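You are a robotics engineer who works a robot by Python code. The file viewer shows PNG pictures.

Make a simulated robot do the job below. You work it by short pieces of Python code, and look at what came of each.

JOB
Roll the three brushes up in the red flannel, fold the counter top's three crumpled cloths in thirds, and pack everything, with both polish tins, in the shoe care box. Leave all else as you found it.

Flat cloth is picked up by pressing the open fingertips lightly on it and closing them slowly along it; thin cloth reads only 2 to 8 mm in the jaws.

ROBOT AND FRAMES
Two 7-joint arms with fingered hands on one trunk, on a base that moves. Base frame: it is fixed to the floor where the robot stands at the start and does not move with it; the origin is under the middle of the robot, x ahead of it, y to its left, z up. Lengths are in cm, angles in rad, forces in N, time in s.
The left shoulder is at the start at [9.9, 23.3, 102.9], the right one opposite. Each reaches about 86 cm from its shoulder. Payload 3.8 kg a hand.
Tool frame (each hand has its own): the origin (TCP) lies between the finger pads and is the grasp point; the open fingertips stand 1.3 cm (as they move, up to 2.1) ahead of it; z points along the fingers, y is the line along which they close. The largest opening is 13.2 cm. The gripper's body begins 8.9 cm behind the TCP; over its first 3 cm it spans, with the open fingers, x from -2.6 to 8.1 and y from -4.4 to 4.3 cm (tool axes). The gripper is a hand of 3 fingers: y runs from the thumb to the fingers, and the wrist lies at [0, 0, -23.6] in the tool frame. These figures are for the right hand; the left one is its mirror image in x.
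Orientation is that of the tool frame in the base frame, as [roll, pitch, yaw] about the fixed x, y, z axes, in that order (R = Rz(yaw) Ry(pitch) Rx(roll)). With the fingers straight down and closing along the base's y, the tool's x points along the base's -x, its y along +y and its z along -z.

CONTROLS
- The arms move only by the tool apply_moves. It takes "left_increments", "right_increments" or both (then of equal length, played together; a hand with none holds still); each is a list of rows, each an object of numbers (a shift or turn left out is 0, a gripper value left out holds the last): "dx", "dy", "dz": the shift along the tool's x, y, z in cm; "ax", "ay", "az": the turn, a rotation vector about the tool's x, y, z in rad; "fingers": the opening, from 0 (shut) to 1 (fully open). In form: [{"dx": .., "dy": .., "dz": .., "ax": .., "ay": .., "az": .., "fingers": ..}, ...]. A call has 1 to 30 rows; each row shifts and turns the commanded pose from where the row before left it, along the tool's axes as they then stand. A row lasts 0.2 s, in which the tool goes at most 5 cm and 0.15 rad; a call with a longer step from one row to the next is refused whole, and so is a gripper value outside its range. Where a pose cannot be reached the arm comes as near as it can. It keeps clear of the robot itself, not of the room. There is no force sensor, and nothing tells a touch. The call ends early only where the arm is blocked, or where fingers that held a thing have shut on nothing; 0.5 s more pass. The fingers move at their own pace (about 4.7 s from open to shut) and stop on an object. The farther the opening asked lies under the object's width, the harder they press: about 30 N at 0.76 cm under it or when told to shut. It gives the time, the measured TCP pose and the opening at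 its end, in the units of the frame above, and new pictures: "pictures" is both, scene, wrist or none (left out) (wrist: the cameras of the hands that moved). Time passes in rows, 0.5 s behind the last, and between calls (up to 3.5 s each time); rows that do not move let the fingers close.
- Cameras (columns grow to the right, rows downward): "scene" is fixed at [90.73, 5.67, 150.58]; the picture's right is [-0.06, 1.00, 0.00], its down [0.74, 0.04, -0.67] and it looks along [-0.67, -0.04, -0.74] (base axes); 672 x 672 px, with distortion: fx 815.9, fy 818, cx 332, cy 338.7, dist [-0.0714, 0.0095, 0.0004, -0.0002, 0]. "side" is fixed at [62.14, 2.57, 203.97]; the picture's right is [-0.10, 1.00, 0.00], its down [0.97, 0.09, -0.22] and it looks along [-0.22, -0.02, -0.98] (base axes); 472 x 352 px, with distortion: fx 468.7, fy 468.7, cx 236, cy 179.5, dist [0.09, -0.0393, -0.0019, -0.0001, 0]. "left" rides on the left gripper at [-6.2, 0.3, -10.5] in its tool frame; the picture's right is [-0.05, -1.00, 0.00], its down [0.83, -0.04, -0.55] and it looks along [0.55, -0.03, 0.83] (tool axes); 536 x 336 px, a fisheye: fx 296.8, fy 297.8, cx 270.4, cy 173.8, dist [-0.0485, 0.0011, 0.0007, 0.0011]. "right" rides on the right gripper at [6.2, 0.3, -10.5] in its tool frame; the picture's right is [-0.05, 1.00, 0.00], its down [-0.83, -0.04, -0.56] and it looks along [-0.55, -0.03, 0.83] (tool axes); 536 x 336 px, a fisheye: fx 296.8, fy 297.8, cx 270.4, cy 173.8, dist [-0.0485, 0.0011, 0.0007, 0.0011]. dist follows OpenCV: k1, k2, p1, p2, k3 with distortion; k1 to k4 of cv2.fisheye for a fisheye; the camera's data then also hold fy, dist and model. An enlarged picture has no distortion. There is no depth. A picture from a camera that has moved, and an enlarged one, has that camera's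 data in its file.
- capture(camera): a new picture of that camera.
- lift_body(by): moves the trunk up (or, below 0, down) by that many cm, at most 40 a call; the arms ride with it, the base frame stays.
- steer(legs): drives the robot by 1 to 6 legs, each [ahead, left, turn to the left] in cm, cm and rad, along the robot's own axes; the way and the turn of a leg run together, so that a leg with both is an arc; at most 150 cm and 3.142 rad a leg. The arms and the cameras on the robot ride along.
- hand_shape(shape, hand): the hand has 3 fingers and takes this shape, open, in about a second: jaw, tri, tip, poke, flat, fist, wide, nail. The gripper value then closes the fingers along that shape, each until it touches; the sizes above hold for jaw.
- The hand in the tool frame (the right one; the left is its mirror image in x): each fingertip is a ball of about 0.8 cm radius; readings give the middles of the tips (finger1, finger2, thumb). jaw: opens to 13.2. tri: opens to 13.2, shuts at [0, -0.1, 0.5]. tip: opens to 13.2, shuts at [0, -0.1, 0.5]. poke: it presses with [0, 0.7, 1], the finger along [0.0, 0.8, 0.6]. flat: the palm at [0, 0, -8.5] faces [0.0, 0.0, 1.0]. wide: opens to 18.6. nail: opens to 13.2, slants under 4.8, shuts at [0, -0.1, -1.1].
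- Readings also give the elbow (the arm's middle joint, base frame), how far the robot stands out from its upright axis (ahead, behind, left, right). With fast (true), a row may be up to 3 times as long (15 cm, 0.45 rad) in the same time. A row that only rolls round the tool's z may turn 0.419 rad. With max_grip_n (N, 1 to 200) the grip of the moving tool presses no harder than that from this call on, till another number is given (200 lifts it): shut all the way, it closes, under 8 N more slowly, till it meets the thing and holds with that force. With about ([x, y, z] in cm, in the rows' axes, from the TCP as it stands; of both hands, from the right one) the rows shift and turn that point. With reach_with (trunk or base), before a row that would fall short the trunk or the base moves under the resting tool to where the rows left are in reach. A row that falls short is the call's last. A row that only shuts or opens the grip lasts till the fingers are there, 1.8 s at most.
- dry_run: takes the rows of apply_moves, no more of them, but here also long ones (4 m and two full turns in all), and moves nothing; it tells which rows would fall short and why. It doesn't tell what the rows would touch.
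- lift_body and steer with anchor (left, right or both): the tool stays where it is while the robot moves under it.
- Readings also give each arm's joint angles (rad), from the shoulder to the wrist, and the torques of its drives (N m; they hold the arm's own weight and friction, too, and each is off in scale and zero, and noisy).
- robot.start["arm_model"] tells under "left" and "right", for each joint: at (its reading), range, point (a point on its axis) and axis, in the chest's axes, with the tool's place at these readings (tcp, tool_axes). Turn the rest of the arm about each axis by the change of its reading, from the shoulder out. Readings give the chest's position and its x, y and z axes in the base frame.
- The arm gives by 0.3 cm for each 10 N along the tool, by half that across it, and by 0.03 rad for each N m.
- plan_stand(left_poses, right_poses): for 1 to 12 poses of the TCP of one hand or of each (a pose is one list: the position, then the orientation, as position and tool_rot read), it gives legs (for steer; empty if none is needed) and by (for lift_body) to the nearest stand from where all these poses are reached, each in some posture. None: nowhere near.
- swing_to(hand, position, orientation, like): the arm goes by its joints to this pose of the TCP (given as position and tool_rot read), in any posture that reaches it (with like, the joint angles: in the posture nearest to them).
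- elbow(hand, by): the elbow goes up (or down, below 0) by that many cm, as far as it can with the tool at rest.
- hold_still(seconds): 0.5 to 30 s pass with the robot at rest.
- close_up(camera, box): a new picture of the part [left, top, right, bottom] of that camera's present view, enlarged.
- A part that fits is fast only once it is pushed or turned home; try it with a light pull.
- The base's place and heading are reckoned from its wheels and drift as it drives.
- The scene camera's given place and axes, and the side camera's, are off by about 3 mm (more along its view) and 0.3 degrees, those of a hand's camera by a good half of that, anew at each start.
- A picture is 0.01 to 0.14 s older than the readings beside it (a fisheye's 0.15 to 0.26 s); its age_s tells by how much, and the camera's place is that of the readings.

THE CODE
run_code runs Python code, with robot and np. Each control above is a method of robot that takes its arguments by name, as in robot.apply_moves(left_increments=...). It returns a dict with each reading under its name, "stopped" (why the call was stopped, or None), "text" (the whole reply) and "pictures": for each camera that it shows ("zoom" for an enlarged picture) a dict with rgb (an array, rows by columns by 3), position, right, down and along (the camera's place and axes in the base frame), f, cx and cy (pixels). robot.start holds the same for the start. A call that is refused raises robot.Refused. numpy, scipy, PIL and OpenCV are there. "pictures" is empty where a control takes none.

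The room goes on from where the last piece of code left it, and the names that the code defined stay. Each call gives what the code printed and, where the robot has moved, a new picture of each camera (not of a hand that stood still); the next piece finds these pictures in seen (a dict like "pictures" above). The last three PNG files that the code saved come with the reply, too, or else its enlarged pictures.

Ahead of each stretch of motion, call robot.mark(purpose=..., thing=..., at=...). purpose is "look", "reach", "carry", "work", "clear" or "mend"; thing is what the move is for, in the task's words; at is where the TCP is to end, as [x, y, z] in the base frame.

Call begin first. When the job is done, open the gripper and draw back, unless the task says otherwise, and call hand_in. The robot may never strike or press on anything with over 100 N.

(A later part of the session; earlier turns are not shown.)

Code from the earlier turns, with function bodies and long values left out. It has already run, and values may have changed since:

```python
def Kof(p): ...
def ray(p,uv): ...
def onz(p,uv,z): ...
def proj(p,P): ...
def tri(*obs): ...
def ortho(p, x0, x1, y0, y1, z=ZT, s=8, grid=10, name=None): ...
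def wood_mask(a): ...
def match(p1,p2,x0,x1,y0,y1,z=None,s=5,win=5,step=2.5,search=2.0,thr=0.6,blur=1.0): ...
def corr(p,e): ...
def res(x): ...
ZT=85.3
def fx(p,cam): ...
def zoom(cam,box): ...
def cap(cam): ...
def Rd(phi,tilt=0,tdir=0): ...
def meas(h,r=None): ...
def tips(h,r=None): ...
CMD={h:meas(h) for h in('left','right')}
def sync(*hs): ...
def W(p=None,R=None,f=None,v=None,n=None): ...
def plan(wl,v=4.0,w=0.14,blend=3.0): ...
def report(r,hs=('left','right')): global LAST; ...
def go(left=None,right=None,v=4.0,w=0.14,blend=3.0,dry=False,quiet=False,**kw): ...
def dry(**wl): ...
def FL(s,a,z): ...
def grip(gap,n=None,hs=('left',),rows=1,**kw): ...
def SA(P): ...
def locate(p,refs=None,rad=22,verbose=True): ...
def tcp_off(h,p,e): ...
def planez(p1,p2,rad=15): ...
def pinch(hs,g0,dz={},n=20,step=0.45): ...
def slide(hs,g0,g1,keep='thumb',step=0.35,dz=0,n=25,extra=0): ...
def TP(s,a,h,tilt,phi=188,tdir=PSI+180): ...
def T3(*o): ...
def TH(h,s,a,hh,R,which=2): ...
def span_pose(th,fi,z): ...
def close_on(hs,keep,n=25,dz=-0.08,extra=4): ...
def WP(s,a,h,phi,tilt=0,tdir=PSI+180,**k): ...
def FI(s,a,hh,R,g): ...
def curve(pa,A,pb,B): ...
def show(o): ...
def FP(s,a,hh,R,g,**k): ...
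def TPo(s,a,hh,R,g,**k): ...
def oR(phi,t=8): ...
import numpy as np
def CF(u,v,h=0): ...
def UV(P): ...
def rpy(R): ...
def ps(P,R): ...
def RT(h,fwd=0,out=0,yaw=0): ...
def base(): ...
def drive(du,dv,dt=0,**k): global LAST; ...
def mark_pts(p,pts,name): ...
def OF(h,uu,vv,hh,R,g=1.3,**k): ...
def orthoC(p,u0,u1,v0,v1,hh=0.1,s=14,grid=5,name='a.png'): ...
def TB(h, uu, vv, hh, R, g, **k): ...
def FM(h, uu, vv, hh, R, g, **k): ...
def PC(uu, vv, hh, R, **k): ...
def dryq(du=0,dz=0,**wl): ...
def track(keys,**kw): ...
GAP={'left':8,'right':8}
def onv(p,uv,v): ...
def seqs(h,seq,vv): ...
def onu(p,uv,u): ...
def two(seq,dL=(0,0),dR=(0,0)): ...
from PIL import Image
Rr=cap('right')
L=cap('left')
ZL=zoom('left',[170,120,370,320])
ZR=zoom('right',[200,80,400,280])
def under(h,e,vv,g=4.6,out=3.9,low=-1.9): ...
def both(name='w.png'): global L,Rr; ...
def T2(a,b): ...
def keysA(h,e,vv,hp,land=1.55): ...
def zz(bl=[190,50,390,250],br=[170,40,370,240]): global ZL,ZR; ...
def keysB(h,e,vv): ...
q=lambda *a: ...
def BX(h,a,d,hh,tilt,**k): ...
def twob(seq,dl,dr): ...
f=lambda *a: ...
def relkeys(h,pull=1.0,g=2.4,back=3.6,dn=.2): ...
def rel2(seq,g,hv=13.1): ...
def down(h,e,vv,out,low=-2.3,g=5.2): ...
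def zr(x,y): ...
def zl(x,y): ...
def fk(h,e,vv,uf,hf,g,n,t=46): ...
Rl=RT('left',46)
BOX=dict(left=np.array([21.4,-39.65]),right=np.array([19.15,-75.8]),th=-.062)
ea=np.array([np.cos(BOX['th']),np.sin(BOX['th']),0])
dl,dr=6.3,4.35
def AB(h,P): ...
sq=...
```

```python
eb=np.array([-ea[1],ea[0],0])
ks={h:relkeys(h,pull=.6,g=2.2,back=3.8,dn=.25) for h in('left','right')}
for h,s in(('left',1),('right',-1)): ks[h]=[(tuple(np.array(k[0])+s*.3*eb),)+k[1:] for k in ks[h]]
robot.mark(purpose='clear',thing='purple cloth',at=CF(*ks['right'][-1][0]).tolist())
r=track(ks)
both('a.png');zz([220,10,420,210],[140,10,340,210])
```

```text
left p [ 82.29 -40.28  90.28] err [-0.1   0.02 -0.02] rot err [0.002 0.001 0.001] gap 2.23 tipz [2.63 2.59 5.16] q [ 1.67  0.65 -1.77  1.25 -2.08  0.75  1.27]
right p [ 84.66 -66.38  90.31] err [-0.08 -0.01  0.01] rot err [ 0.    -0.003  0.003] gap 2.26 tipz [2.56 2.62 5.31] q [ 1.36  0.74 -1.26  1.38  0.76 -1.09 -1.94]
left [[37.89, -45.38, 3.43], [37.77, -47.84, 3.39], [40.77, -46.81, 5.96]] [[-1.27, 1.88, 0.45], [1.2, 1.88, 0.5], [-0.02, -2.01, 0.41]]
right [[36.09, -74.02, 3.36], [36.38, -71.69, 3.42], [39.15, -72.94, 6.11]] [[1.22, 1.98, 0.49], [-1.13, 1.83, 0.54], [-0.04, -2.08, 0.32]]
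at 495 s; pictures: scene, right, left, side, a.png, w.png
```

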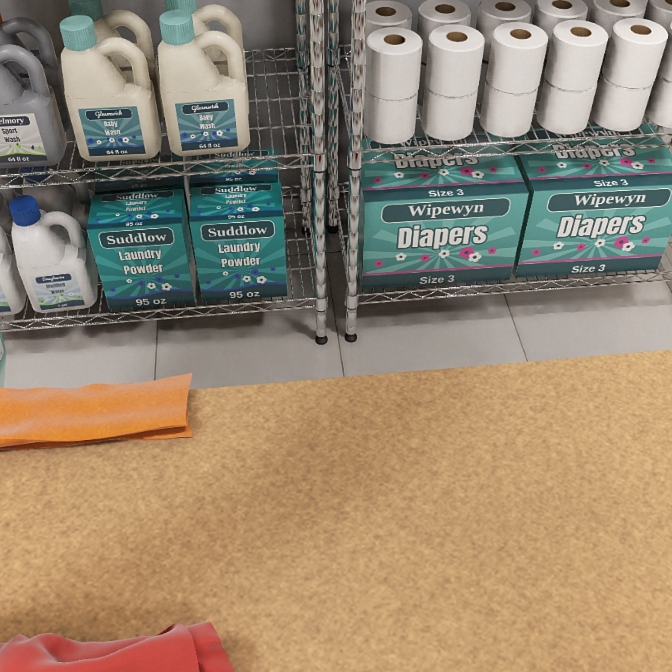

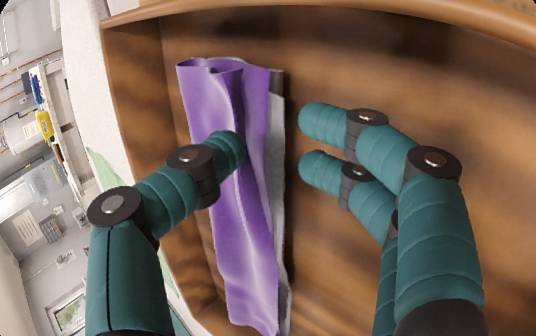

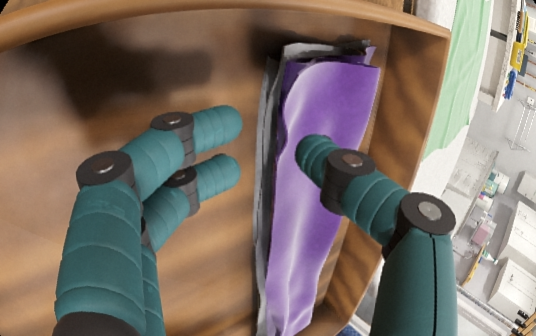

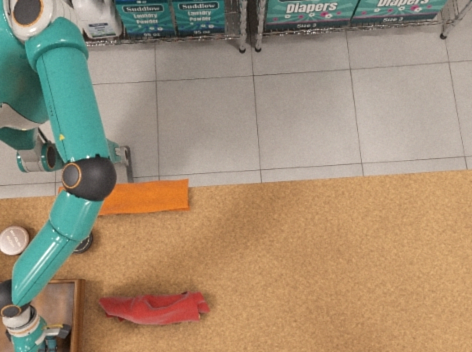

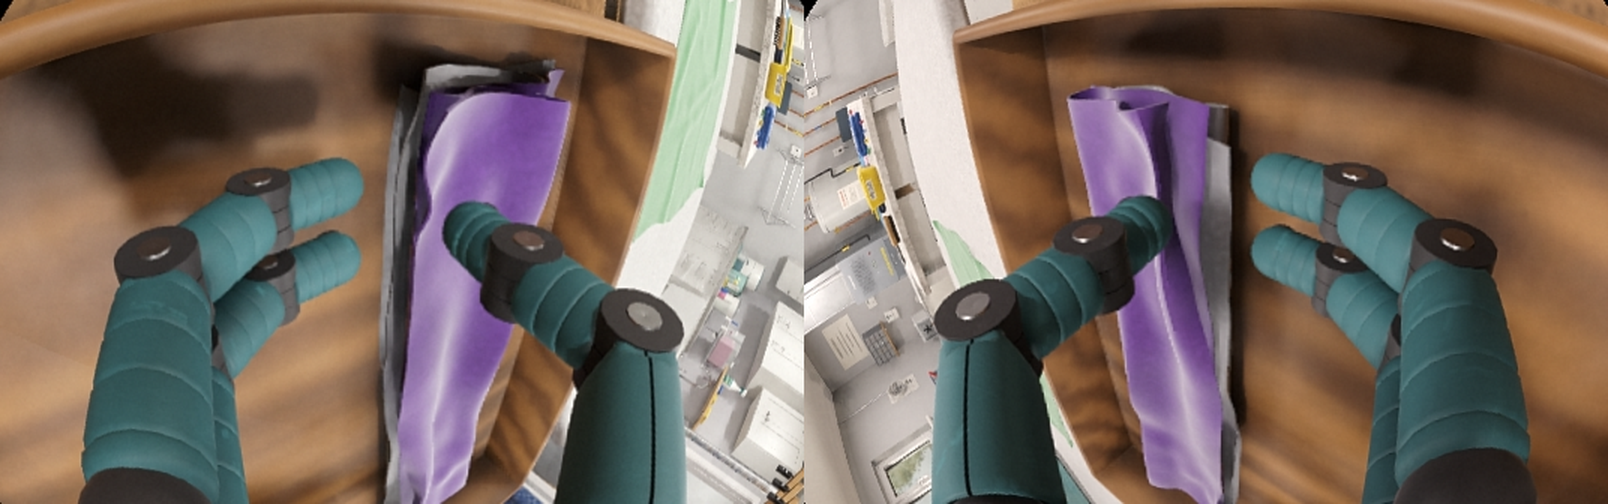

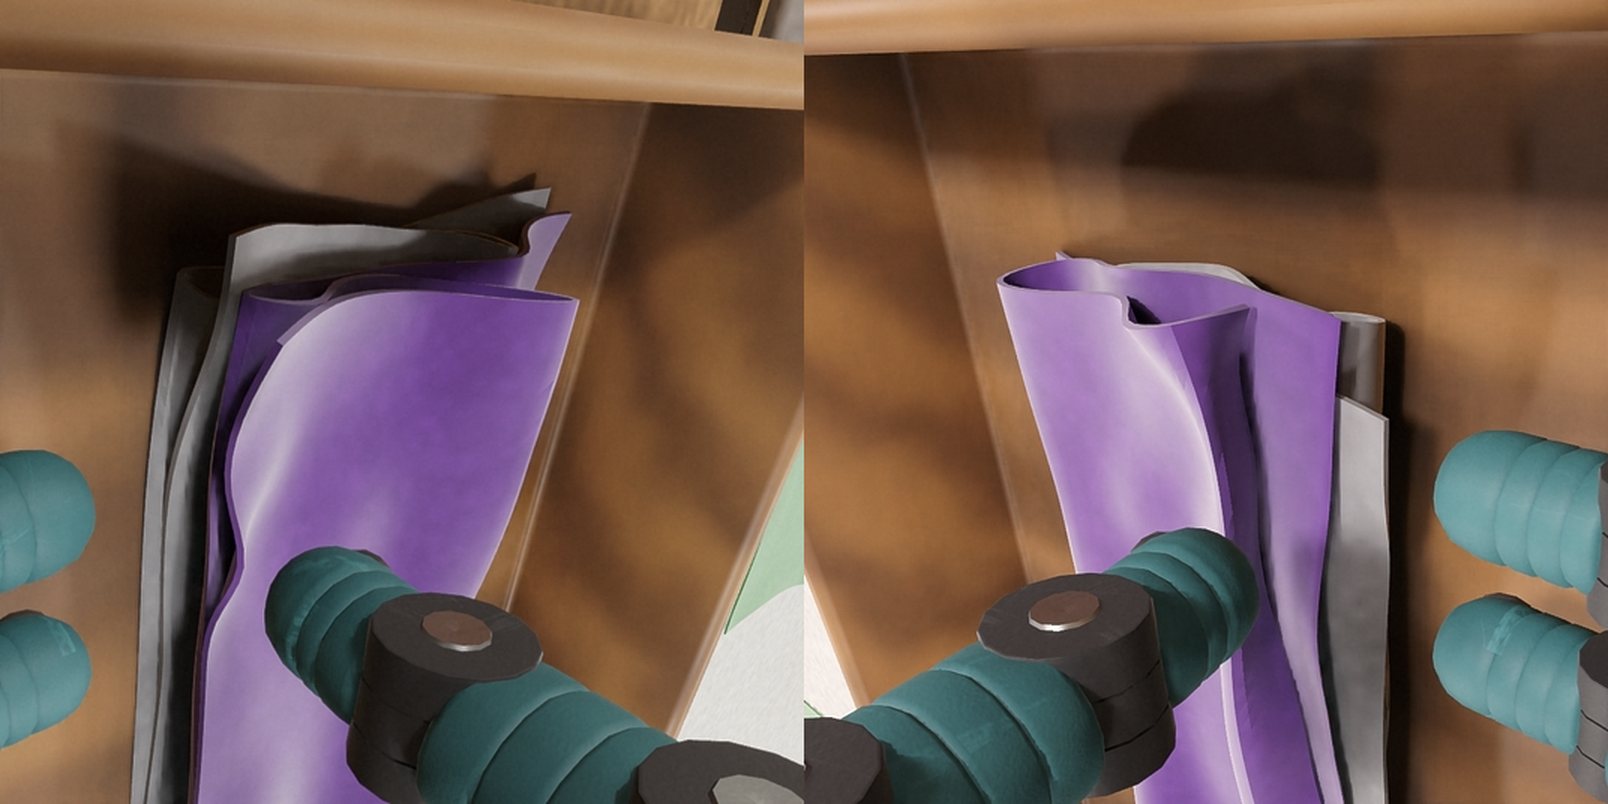

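```python
sq=rel2([(65.5,11,42),(52.5,12.5,43)],4.6)
if dryq(**sq):
    robot.mark(purpose='reach',thing='orange cloth',at=CF(-.5,-43.5,1).tolist())
    r=go(**sq,v=3.0)
    r=drive(-16.2,27.8,-base()[2])
    both();print(UV(tips('left')),UV(tips('right')))
    orthoC(L,-8,12,-27,-7,0.0,s=30,name='a.png');orthoC(Rr,-8,12,-54,-34,0.0,s=30,name='b.png')
    A=np.hstack([np.array(Image.open('b.png')),np.array(Image.open('a.png'))]);Image.fromarray(A).save('a.png')
    zz([20,0,220,200],[340,20,536,216]);ZL0,ZR0,L0,R0=ZL,ZR,L,Rr
```

```text
ok
left p [ 65.16 -40.33  98.2 ] err [-0.04  0.02  0.07] rot err [-0.002 -0.     0.001] gap 4.56 tipz [ 9.61  9.65 13.99] q [ 1.83  1.02 -1.76  2.14 -2.33  1.17  1.79]
right p [ 69.29 -66.25  98.22] err [-0.11 -0.04  0.09] rot err [-0.003 -0.001 -0.   ] gap 4.59 tipz [ 9.61  9.73 14.  ] q [ 1.38  0.96 -1.21  2.13  0.72 -1.46 -1.64]
base [-4.594e+01 -3.034e+01 -4.000e-03] None [56.0, 28.0, 48.0, 48.0]
[[  4.51 -15.57  10.33]
 [  4.5  -18.    10.38]
 [  9.15 -16.74  14.7 ]] [[  4.47 -44.28  10.42]
 [  4.54 -41.79  10.54]
 [  8.99 -43.01  14.81]]
at 500 s; pictures: scene, right, left, side, b.png, a.png, w.png
```

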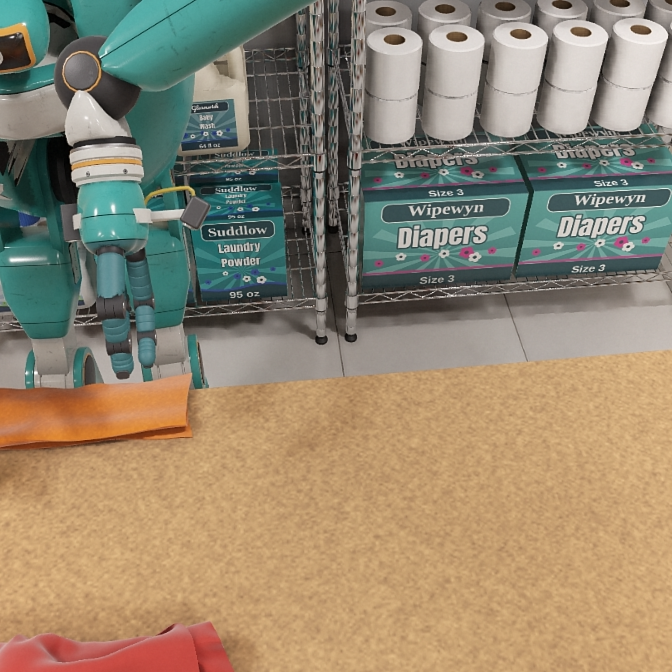

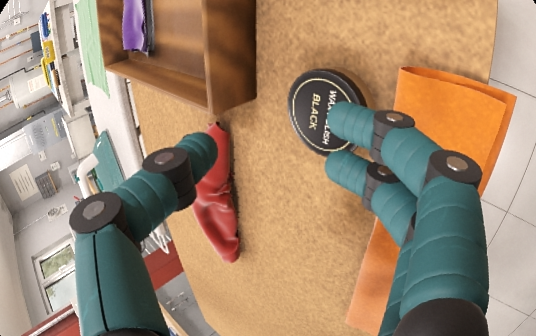

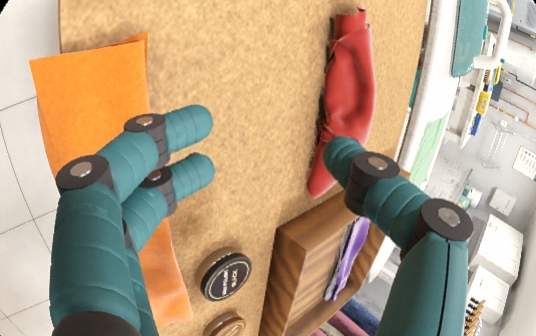

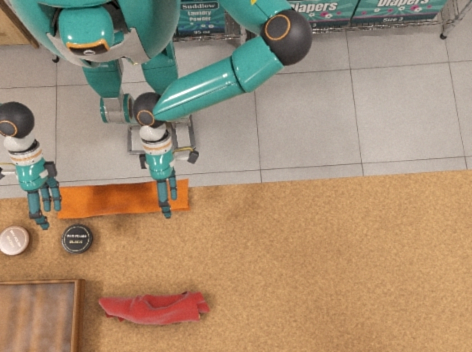

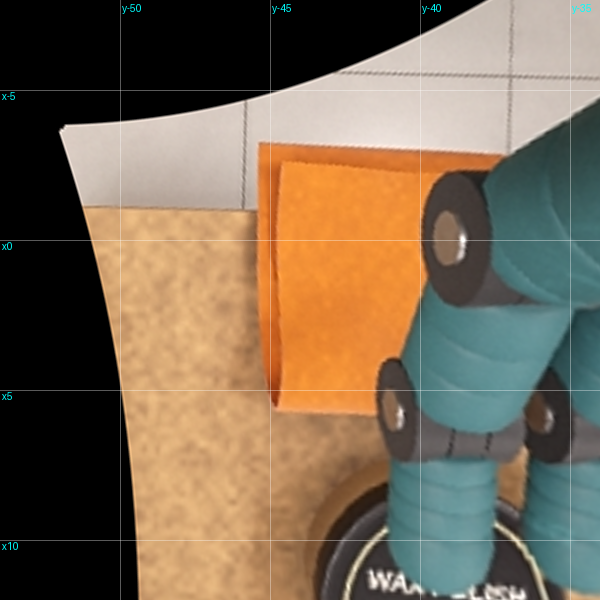

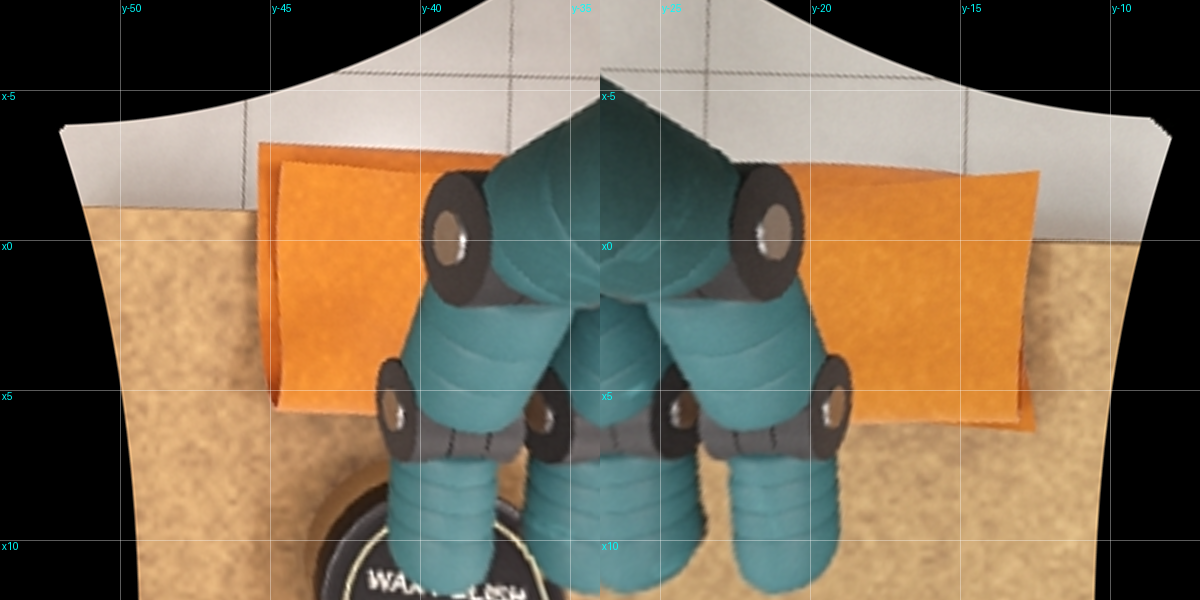

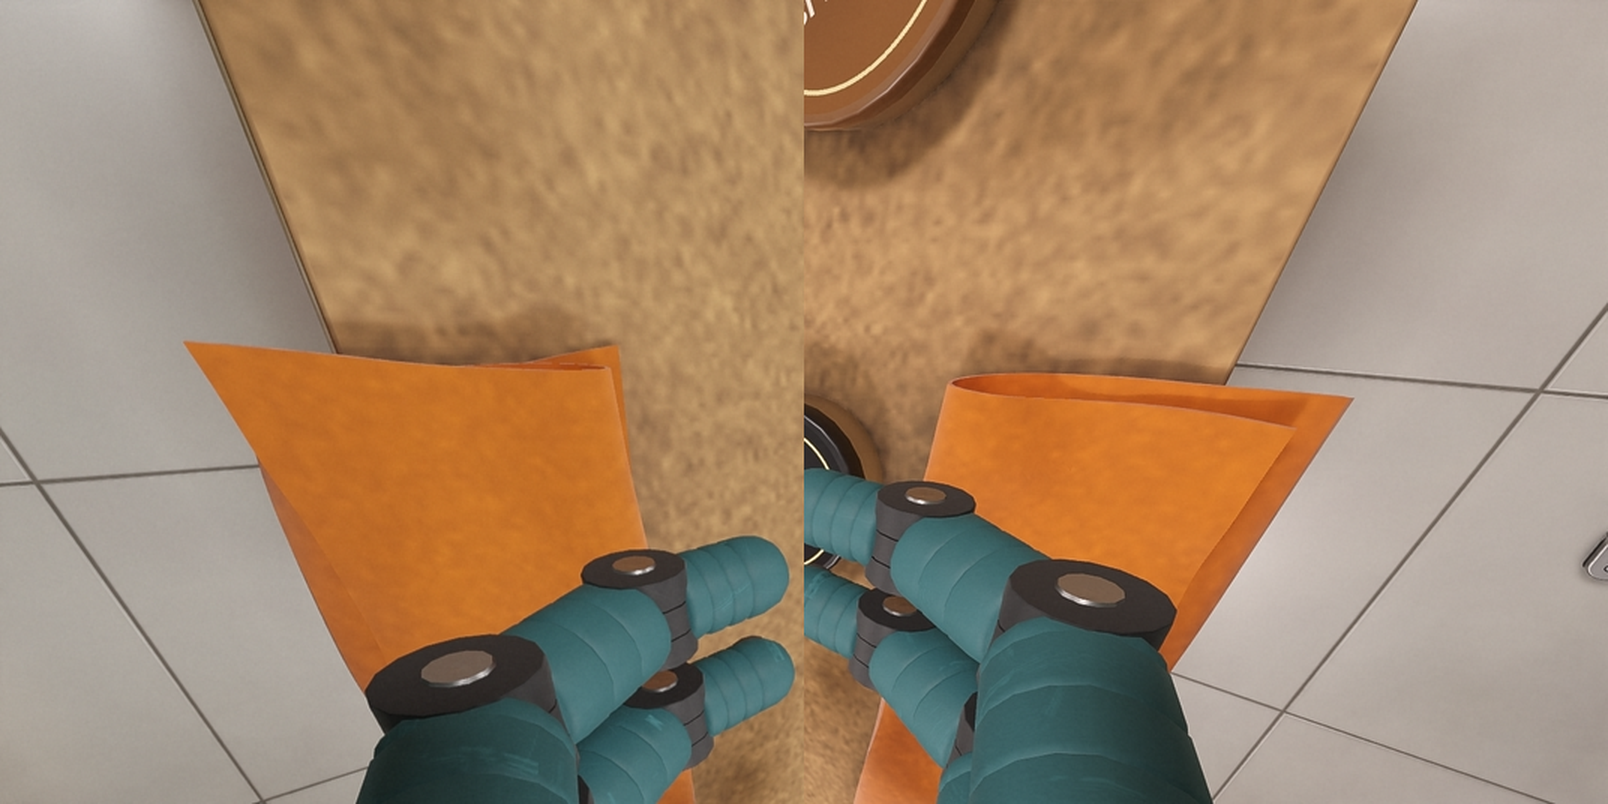

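```python
eL,eR=-.1,-.95;vR,vL=-42.0,-15.7
wl=down('left',eL,vL,3.9,low=-2.1,g=5.0);wr=down('right',eR,vR,3.8,low=-2.1,g=5.0)
if dryq(left=wl,right=wr):
    robot.mark(purpose='reach',thing='orange cloth',at=CF(eR-.3,vR,1.2).tolist())
    r=go(left=wl,right=wr,v=1.6,blend=1.5)
    both('a.png');zz([200,40,400,240],[170,40,370,240]);print(UV(tips('left')),UV(tips('right')))
```

```text
ok
left p [ 37.12 -15.95  86.01] err [ 0.05 -0.12  0.05] rot err [-0.002 -0.     0.001] gap 4.93 tipz [-2.76 -2.8   2.03] q [ 1.52  0.9  -1.91  2.3  -2.84  1.4   2.12]
right p [ 40.29 -42.1   85.91] err [-0.02 -0.16 -0.05] rot err [-0.002 -0.    -0.004] gap 4.96 tipz [-2.89 -2.78  1.96] q [ 1.13  0.85 -1.46  2.29  0.24 -1.58 -1.38]
[[ -3.94 -14.64  -1.96]
 [ -3.81 -17.07  -2.  ]
 [  0.64 -15.81   2.83]] [[ -4.68 -43.37  -2.09]
 [ -4.71 -40.96  -1.98]
 [ -0.17 -42.1    2.76]]
at 503 s; pictures: scene, right, left, side, a.png, w.png
```

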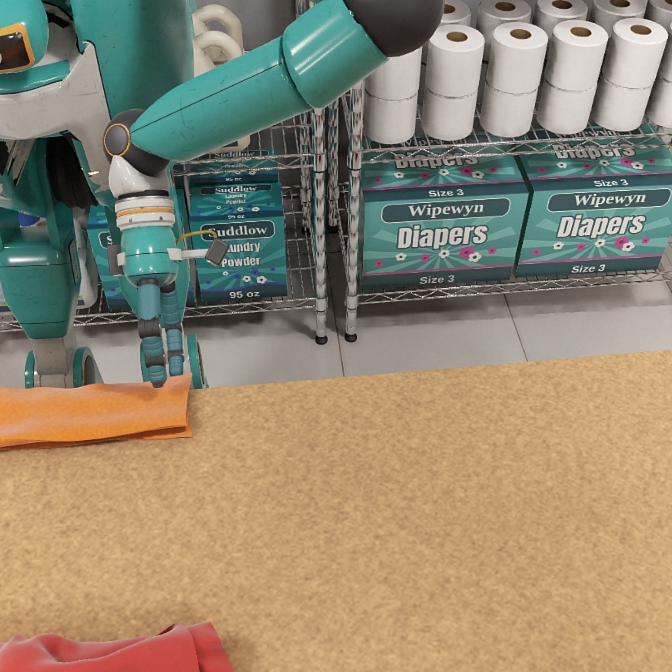

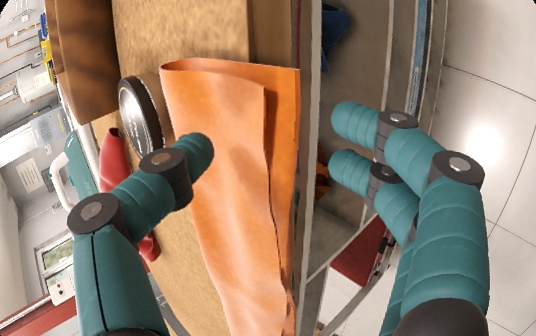

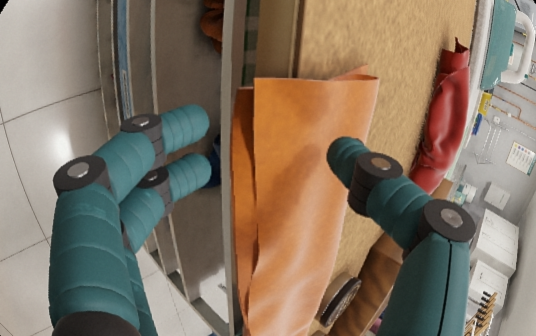

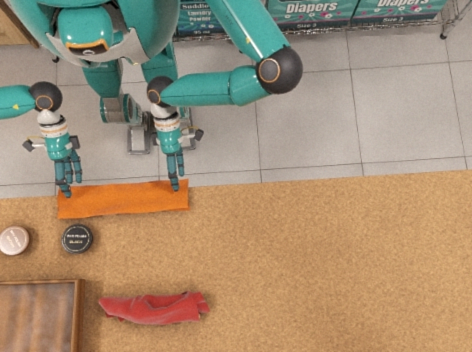

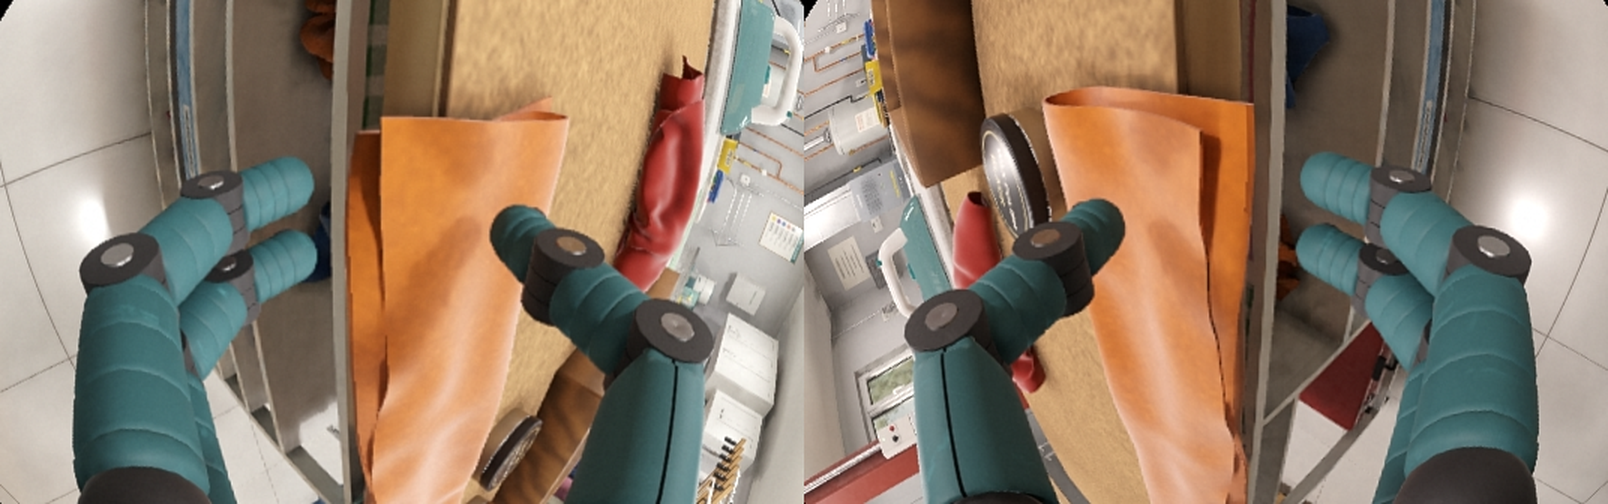

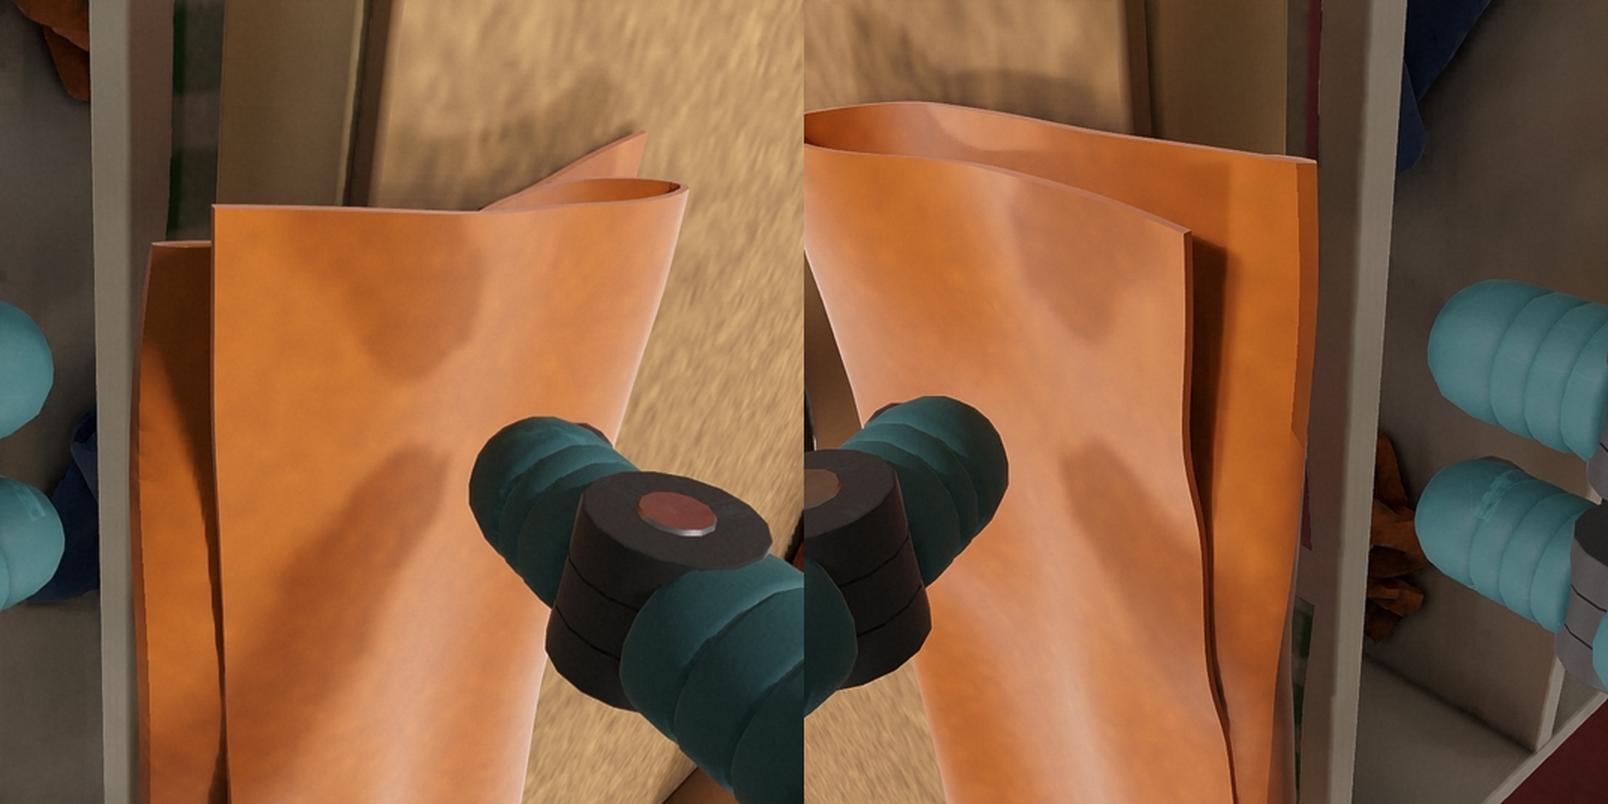

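```python
print('R fold corner',T2((ZR0,zr(1353,398)),(ZR,zr(1316,161))))
print('R top corner',T2((ZR0,zr(1294,430)),(ZR,zr(1188,232))))
print('L top corner',T2((ZL0,zl(184,341)),(ZL,zl(213,205))))
print('edges',UV(onz(ZL,zl(358,80),ZT-.1)),UV(onz(ZR,zr(1150,80),ZT-.1)))
for y,x in ((243,152),(430,137),(600,138),(750,140)):
    print('L fold',[onu(ZL,zl(x,y),u_).tolist() for u_ in (-2.0,-2.4)])
for y,x in ((300,1316),(450,1306),(650,1293)):
    print('R fold',[onu(ZR,zr(x,y),u_).tolist() for u_ in (-3.0,)])
```

```text
R fold corner ([-3.33, -45.4, -0.76], [0.19, 0.19])
R top corner ([-2.57, -44.81, 0.4], [0.2, 0.2])
L top corner ([-2.33, -12.5, 0.03], [0.15, 0.15])
edges [ -0.06 -11.66  -0.1 ] [ -1.59 -46.33  -0.1 ]
L fold [[-2.0, -13.44, -1.34], [-2.4, -13.25, -0.87]]
L fold [[-2.0, -15.99, -1.68], [-2.4, -15.66, -1.19]]
L fold [[-2.0, -18.79, -1.73], [-2.4, -18.32, -1.24]]
L fold [[-2.0, -21.84, -1.75], [-2.4, -21.21, -1.26]]
R fold [[-3.0, -43.91, -1.16]]
R fold [[-3.0, -42.01, -0.99]]
R fold [[-3.0, -38.96, -0.71]]
at 503 s; pictures: none, as the robot has not moved
```

```python
eL,eR=-.1,-1.2
GAP['left']=GAP['right']=5.0
kr=[fk('right',eR,vR,-2.6,-2.4,5.0,2),fk('right',eR,vR,-1.1,-2.2,5.0,2),fk('right',eR,vR,-1.05,-.85,2.6,5),fk('right',eR,vR,-1.15,-.6,1.35,3)]
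kl=[fk('left',eL,vL,-3.0,-2.75,5.0,2),fk('left',eL,vL,-1.1,-2.6,5.0,2),fk('left',eL,vL,-1.1,-.8,2.6,5),fk('left',eL,vL,-1.2,-.55,1.35,3)]
r=track({'left':kl,'right':kr})
zz()
```

```text
left p [ 38.56 -15.7   86.13] err [-0.06 -0.11  0.07] rot err [-0.002 -0.     0.001] gap 0.84 tipz [-1.11 -1.    0.45] q [ 1.54  0.91 -1.9   2.26 -2.82  1.36  2.09]
right p [ 41.53 -41.84  85.99] err [-0.03 -0.09 -0.02] rot err [-0.001  0.002 -0.004] gap 1.15 tipz [-1.61 -1.63  0.83] q [ 1.14  0.85 -1.45  2.25  0.26 -1.55 -1.4 ]
left [[-0.99, -14.65, -0.31], [-1.02, -16.93, -0.2], [0.34, -15.79, 1.25]] [[-1.15, 1.13, 0.47], [1.13, 1.08, 0.37], [-0.01, -0.91, 0.34]]
right [[-2.17, -43.21, -0.81], [-2.2, -40.89, -0.83], [-0.16, -42.09, 1.63]] [[1.12, 1.5, 0.61], [-1.2, 1.54, 0.59], [0.0, -1.65, 0.35]]
at 506 s; pictures: scene, right, left, side, w.png
```

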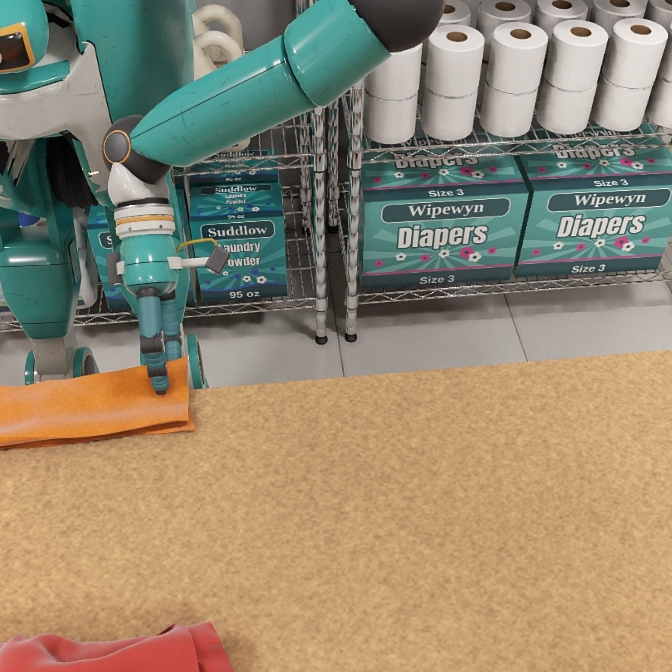

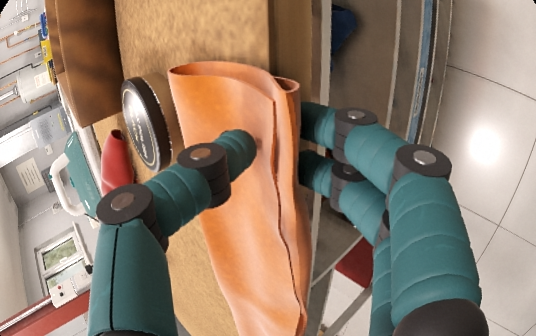

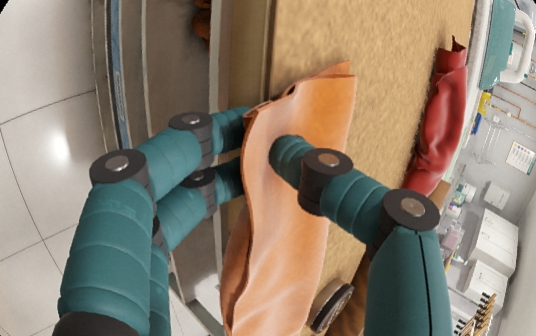

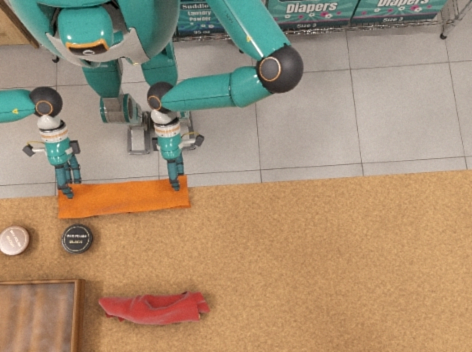

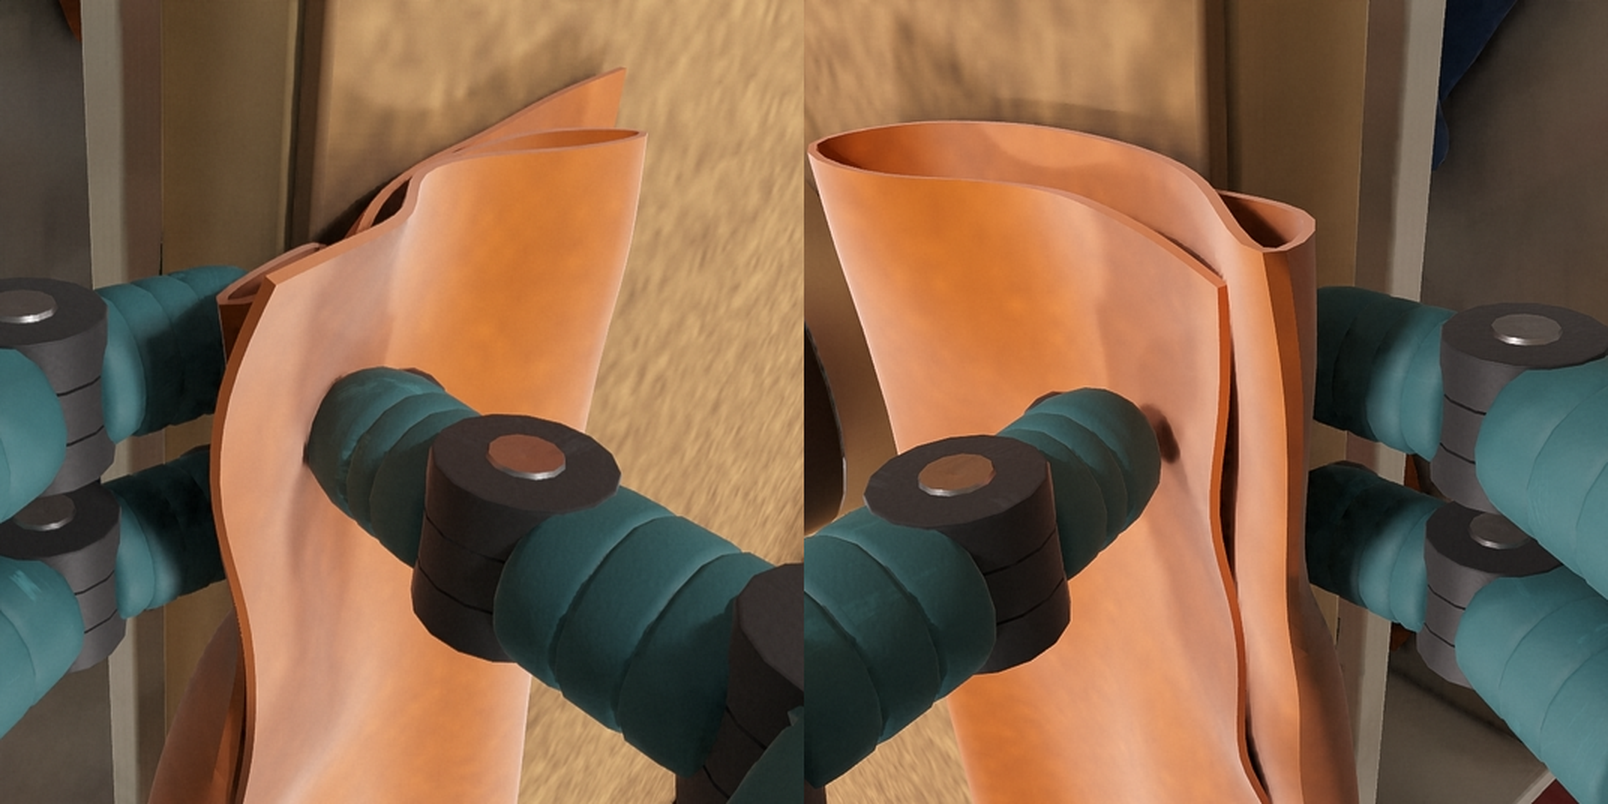

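```python
r=track({'left':[((eL+.55,vL,1.45),.4,Rl,2),((eL+.45,vL,1.65),-.35,Rl,2),((eL+.45,vL,1.7),-.35,Rl,2)],'right':keysB('right',eR+.1,vR)},max_grip_n=15)
zz()
```

```text
left p [ 38.59 -15.73  86.85] err [-0.05 -0.14  0.07] rot err [-0.002 -0.     0.001] gap 0.59 tipz [-0.2  -0.27  1.19] q [ 1.55  0.92 -1.89  2.27 -2.8   1.36  2.08]
right p [ 41.55 -41.8   86.74] err [-0.08 -0.07  0.01] rot err [-0.001  0.002 -0.004] gap 0.0 tipz [-0.14 -0.07  0.97] q [ 1.15  0.85 -1.44  2.26  0.28 -1.56 -1.4 ]
left [[-0.75, -14.63, 0.6], [-0.91, -17.08, 0.53], [0.25, -15.77, 1.99]] [[-1.21, 0.84, 0.49], [1.24, 1.01, 0.42], [-0.06, -0.85, 0.24]]
right [[-1.51, -43.31, 0.66], [-1.39, -40.86, 0.73], [-0.54, -42.03, 1.77]] [[1.26, 0.54, 0.57], [-1.19, 0.41, 0.59], [-0.03, -0.93, 0.48]]
at 508 s; pictures: scene, right, left, side, w.png
```

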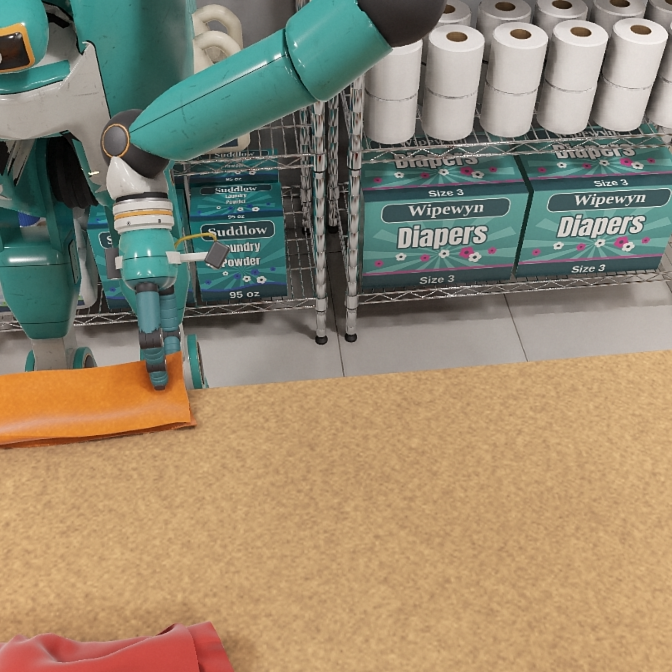

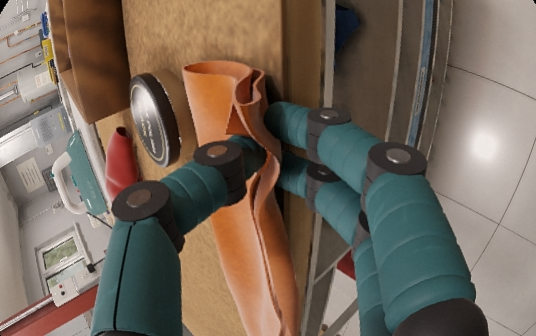

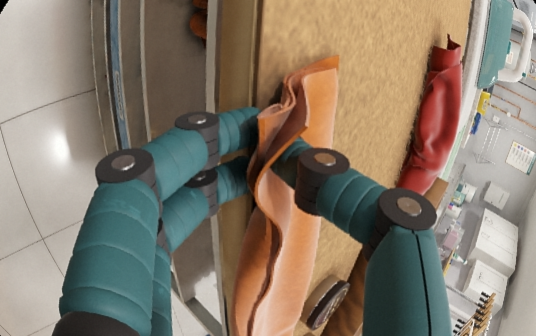

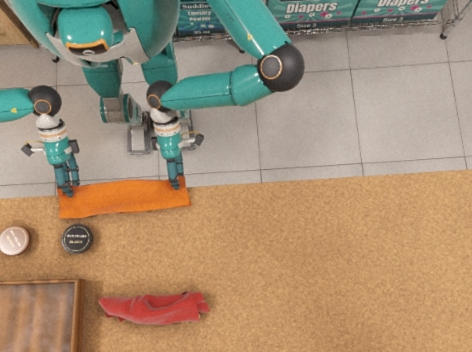

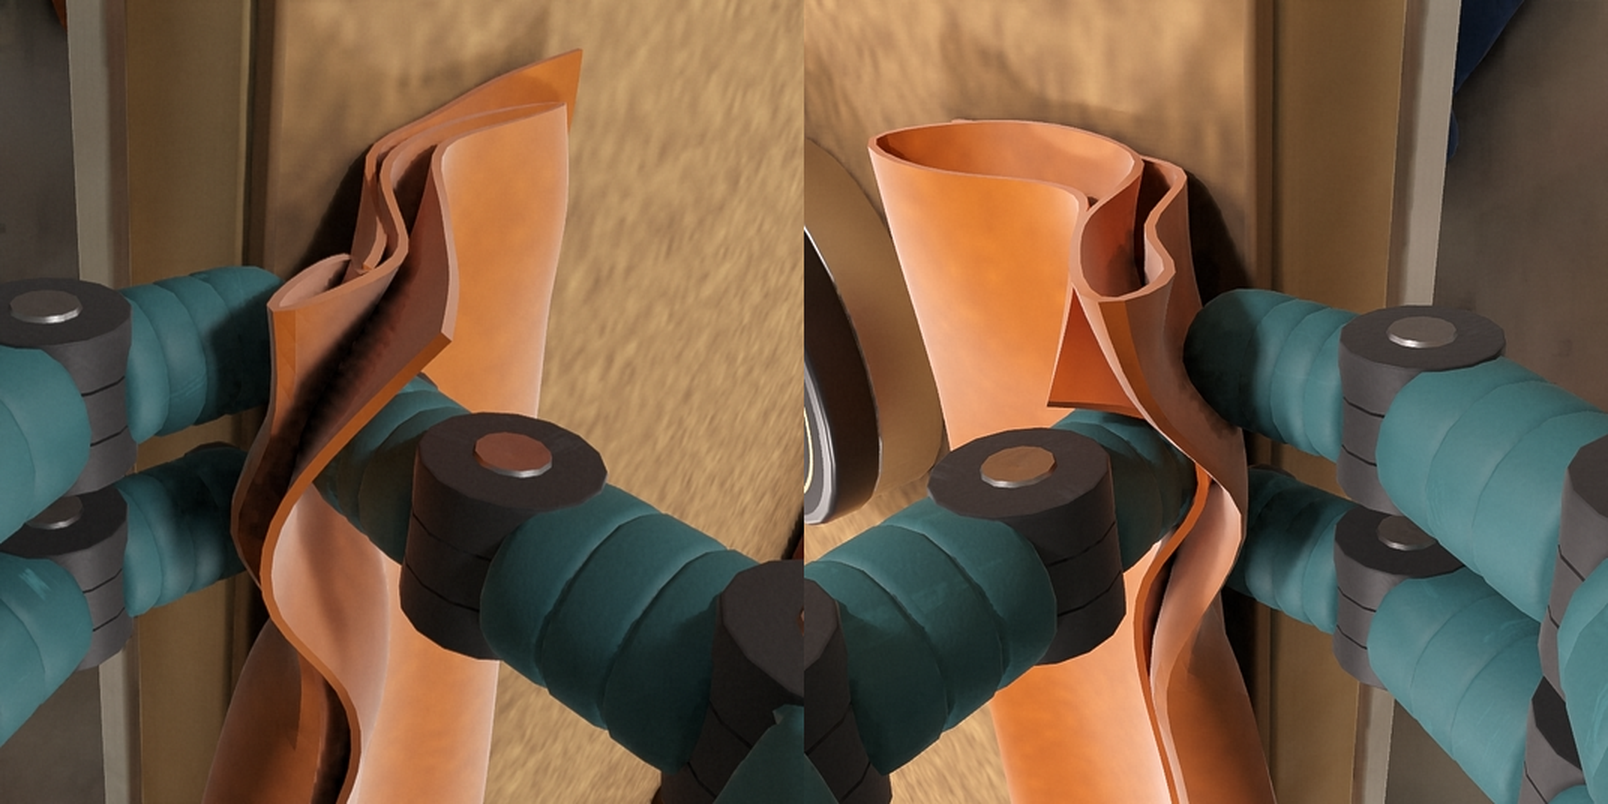

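```python
sq=two([(.5,3.2,46),(2.6,7,44),(4.6,11.5,42),(9,16,40)])
if dryq(**sq):
    robot.mark(purpose='carry',thing='orange cloth',at=sq['right'][-1]['p'].tolist())
    r=go(**sq,v=1.4)
    both('a.png');zz([190,20,390,220],[170,20,370,220]);print(r['right_fingertips'],r['left_fingertips'])
```

```text
ok
left p [ 47.52 -14.34 101.72] err [-0.07 -0.12  0.08] rot err [ 0.004 -0.003 -0.   ] gap 0.59 tipz [14.71 14.64 16.01] q [ 1.9   1.06 -1.74  2.04 -2.14  1.11  1.61]
right p [ 50.43 -40.44 101.64] err [-0.05 -0.06 -0.  ] rot err [0.002 0.001 0.004] gap 0.0 tipz [14.75 14.83 15.77] q [ 1.46  0.94 -1.16  2.05  0.88 -1.48 -1.72]
[[1.26, 0.54, 0.57], [-1.19, 0.41, 0.59], [-0.03, -0.93, 0.48]] [[-1.21, 0.84, 0.49], [1.24, 1.01, 0.42], [0.01, -0.77, 0.14]]
at 512 s; pictures: scene, right, left, side, a.png, w.png
```

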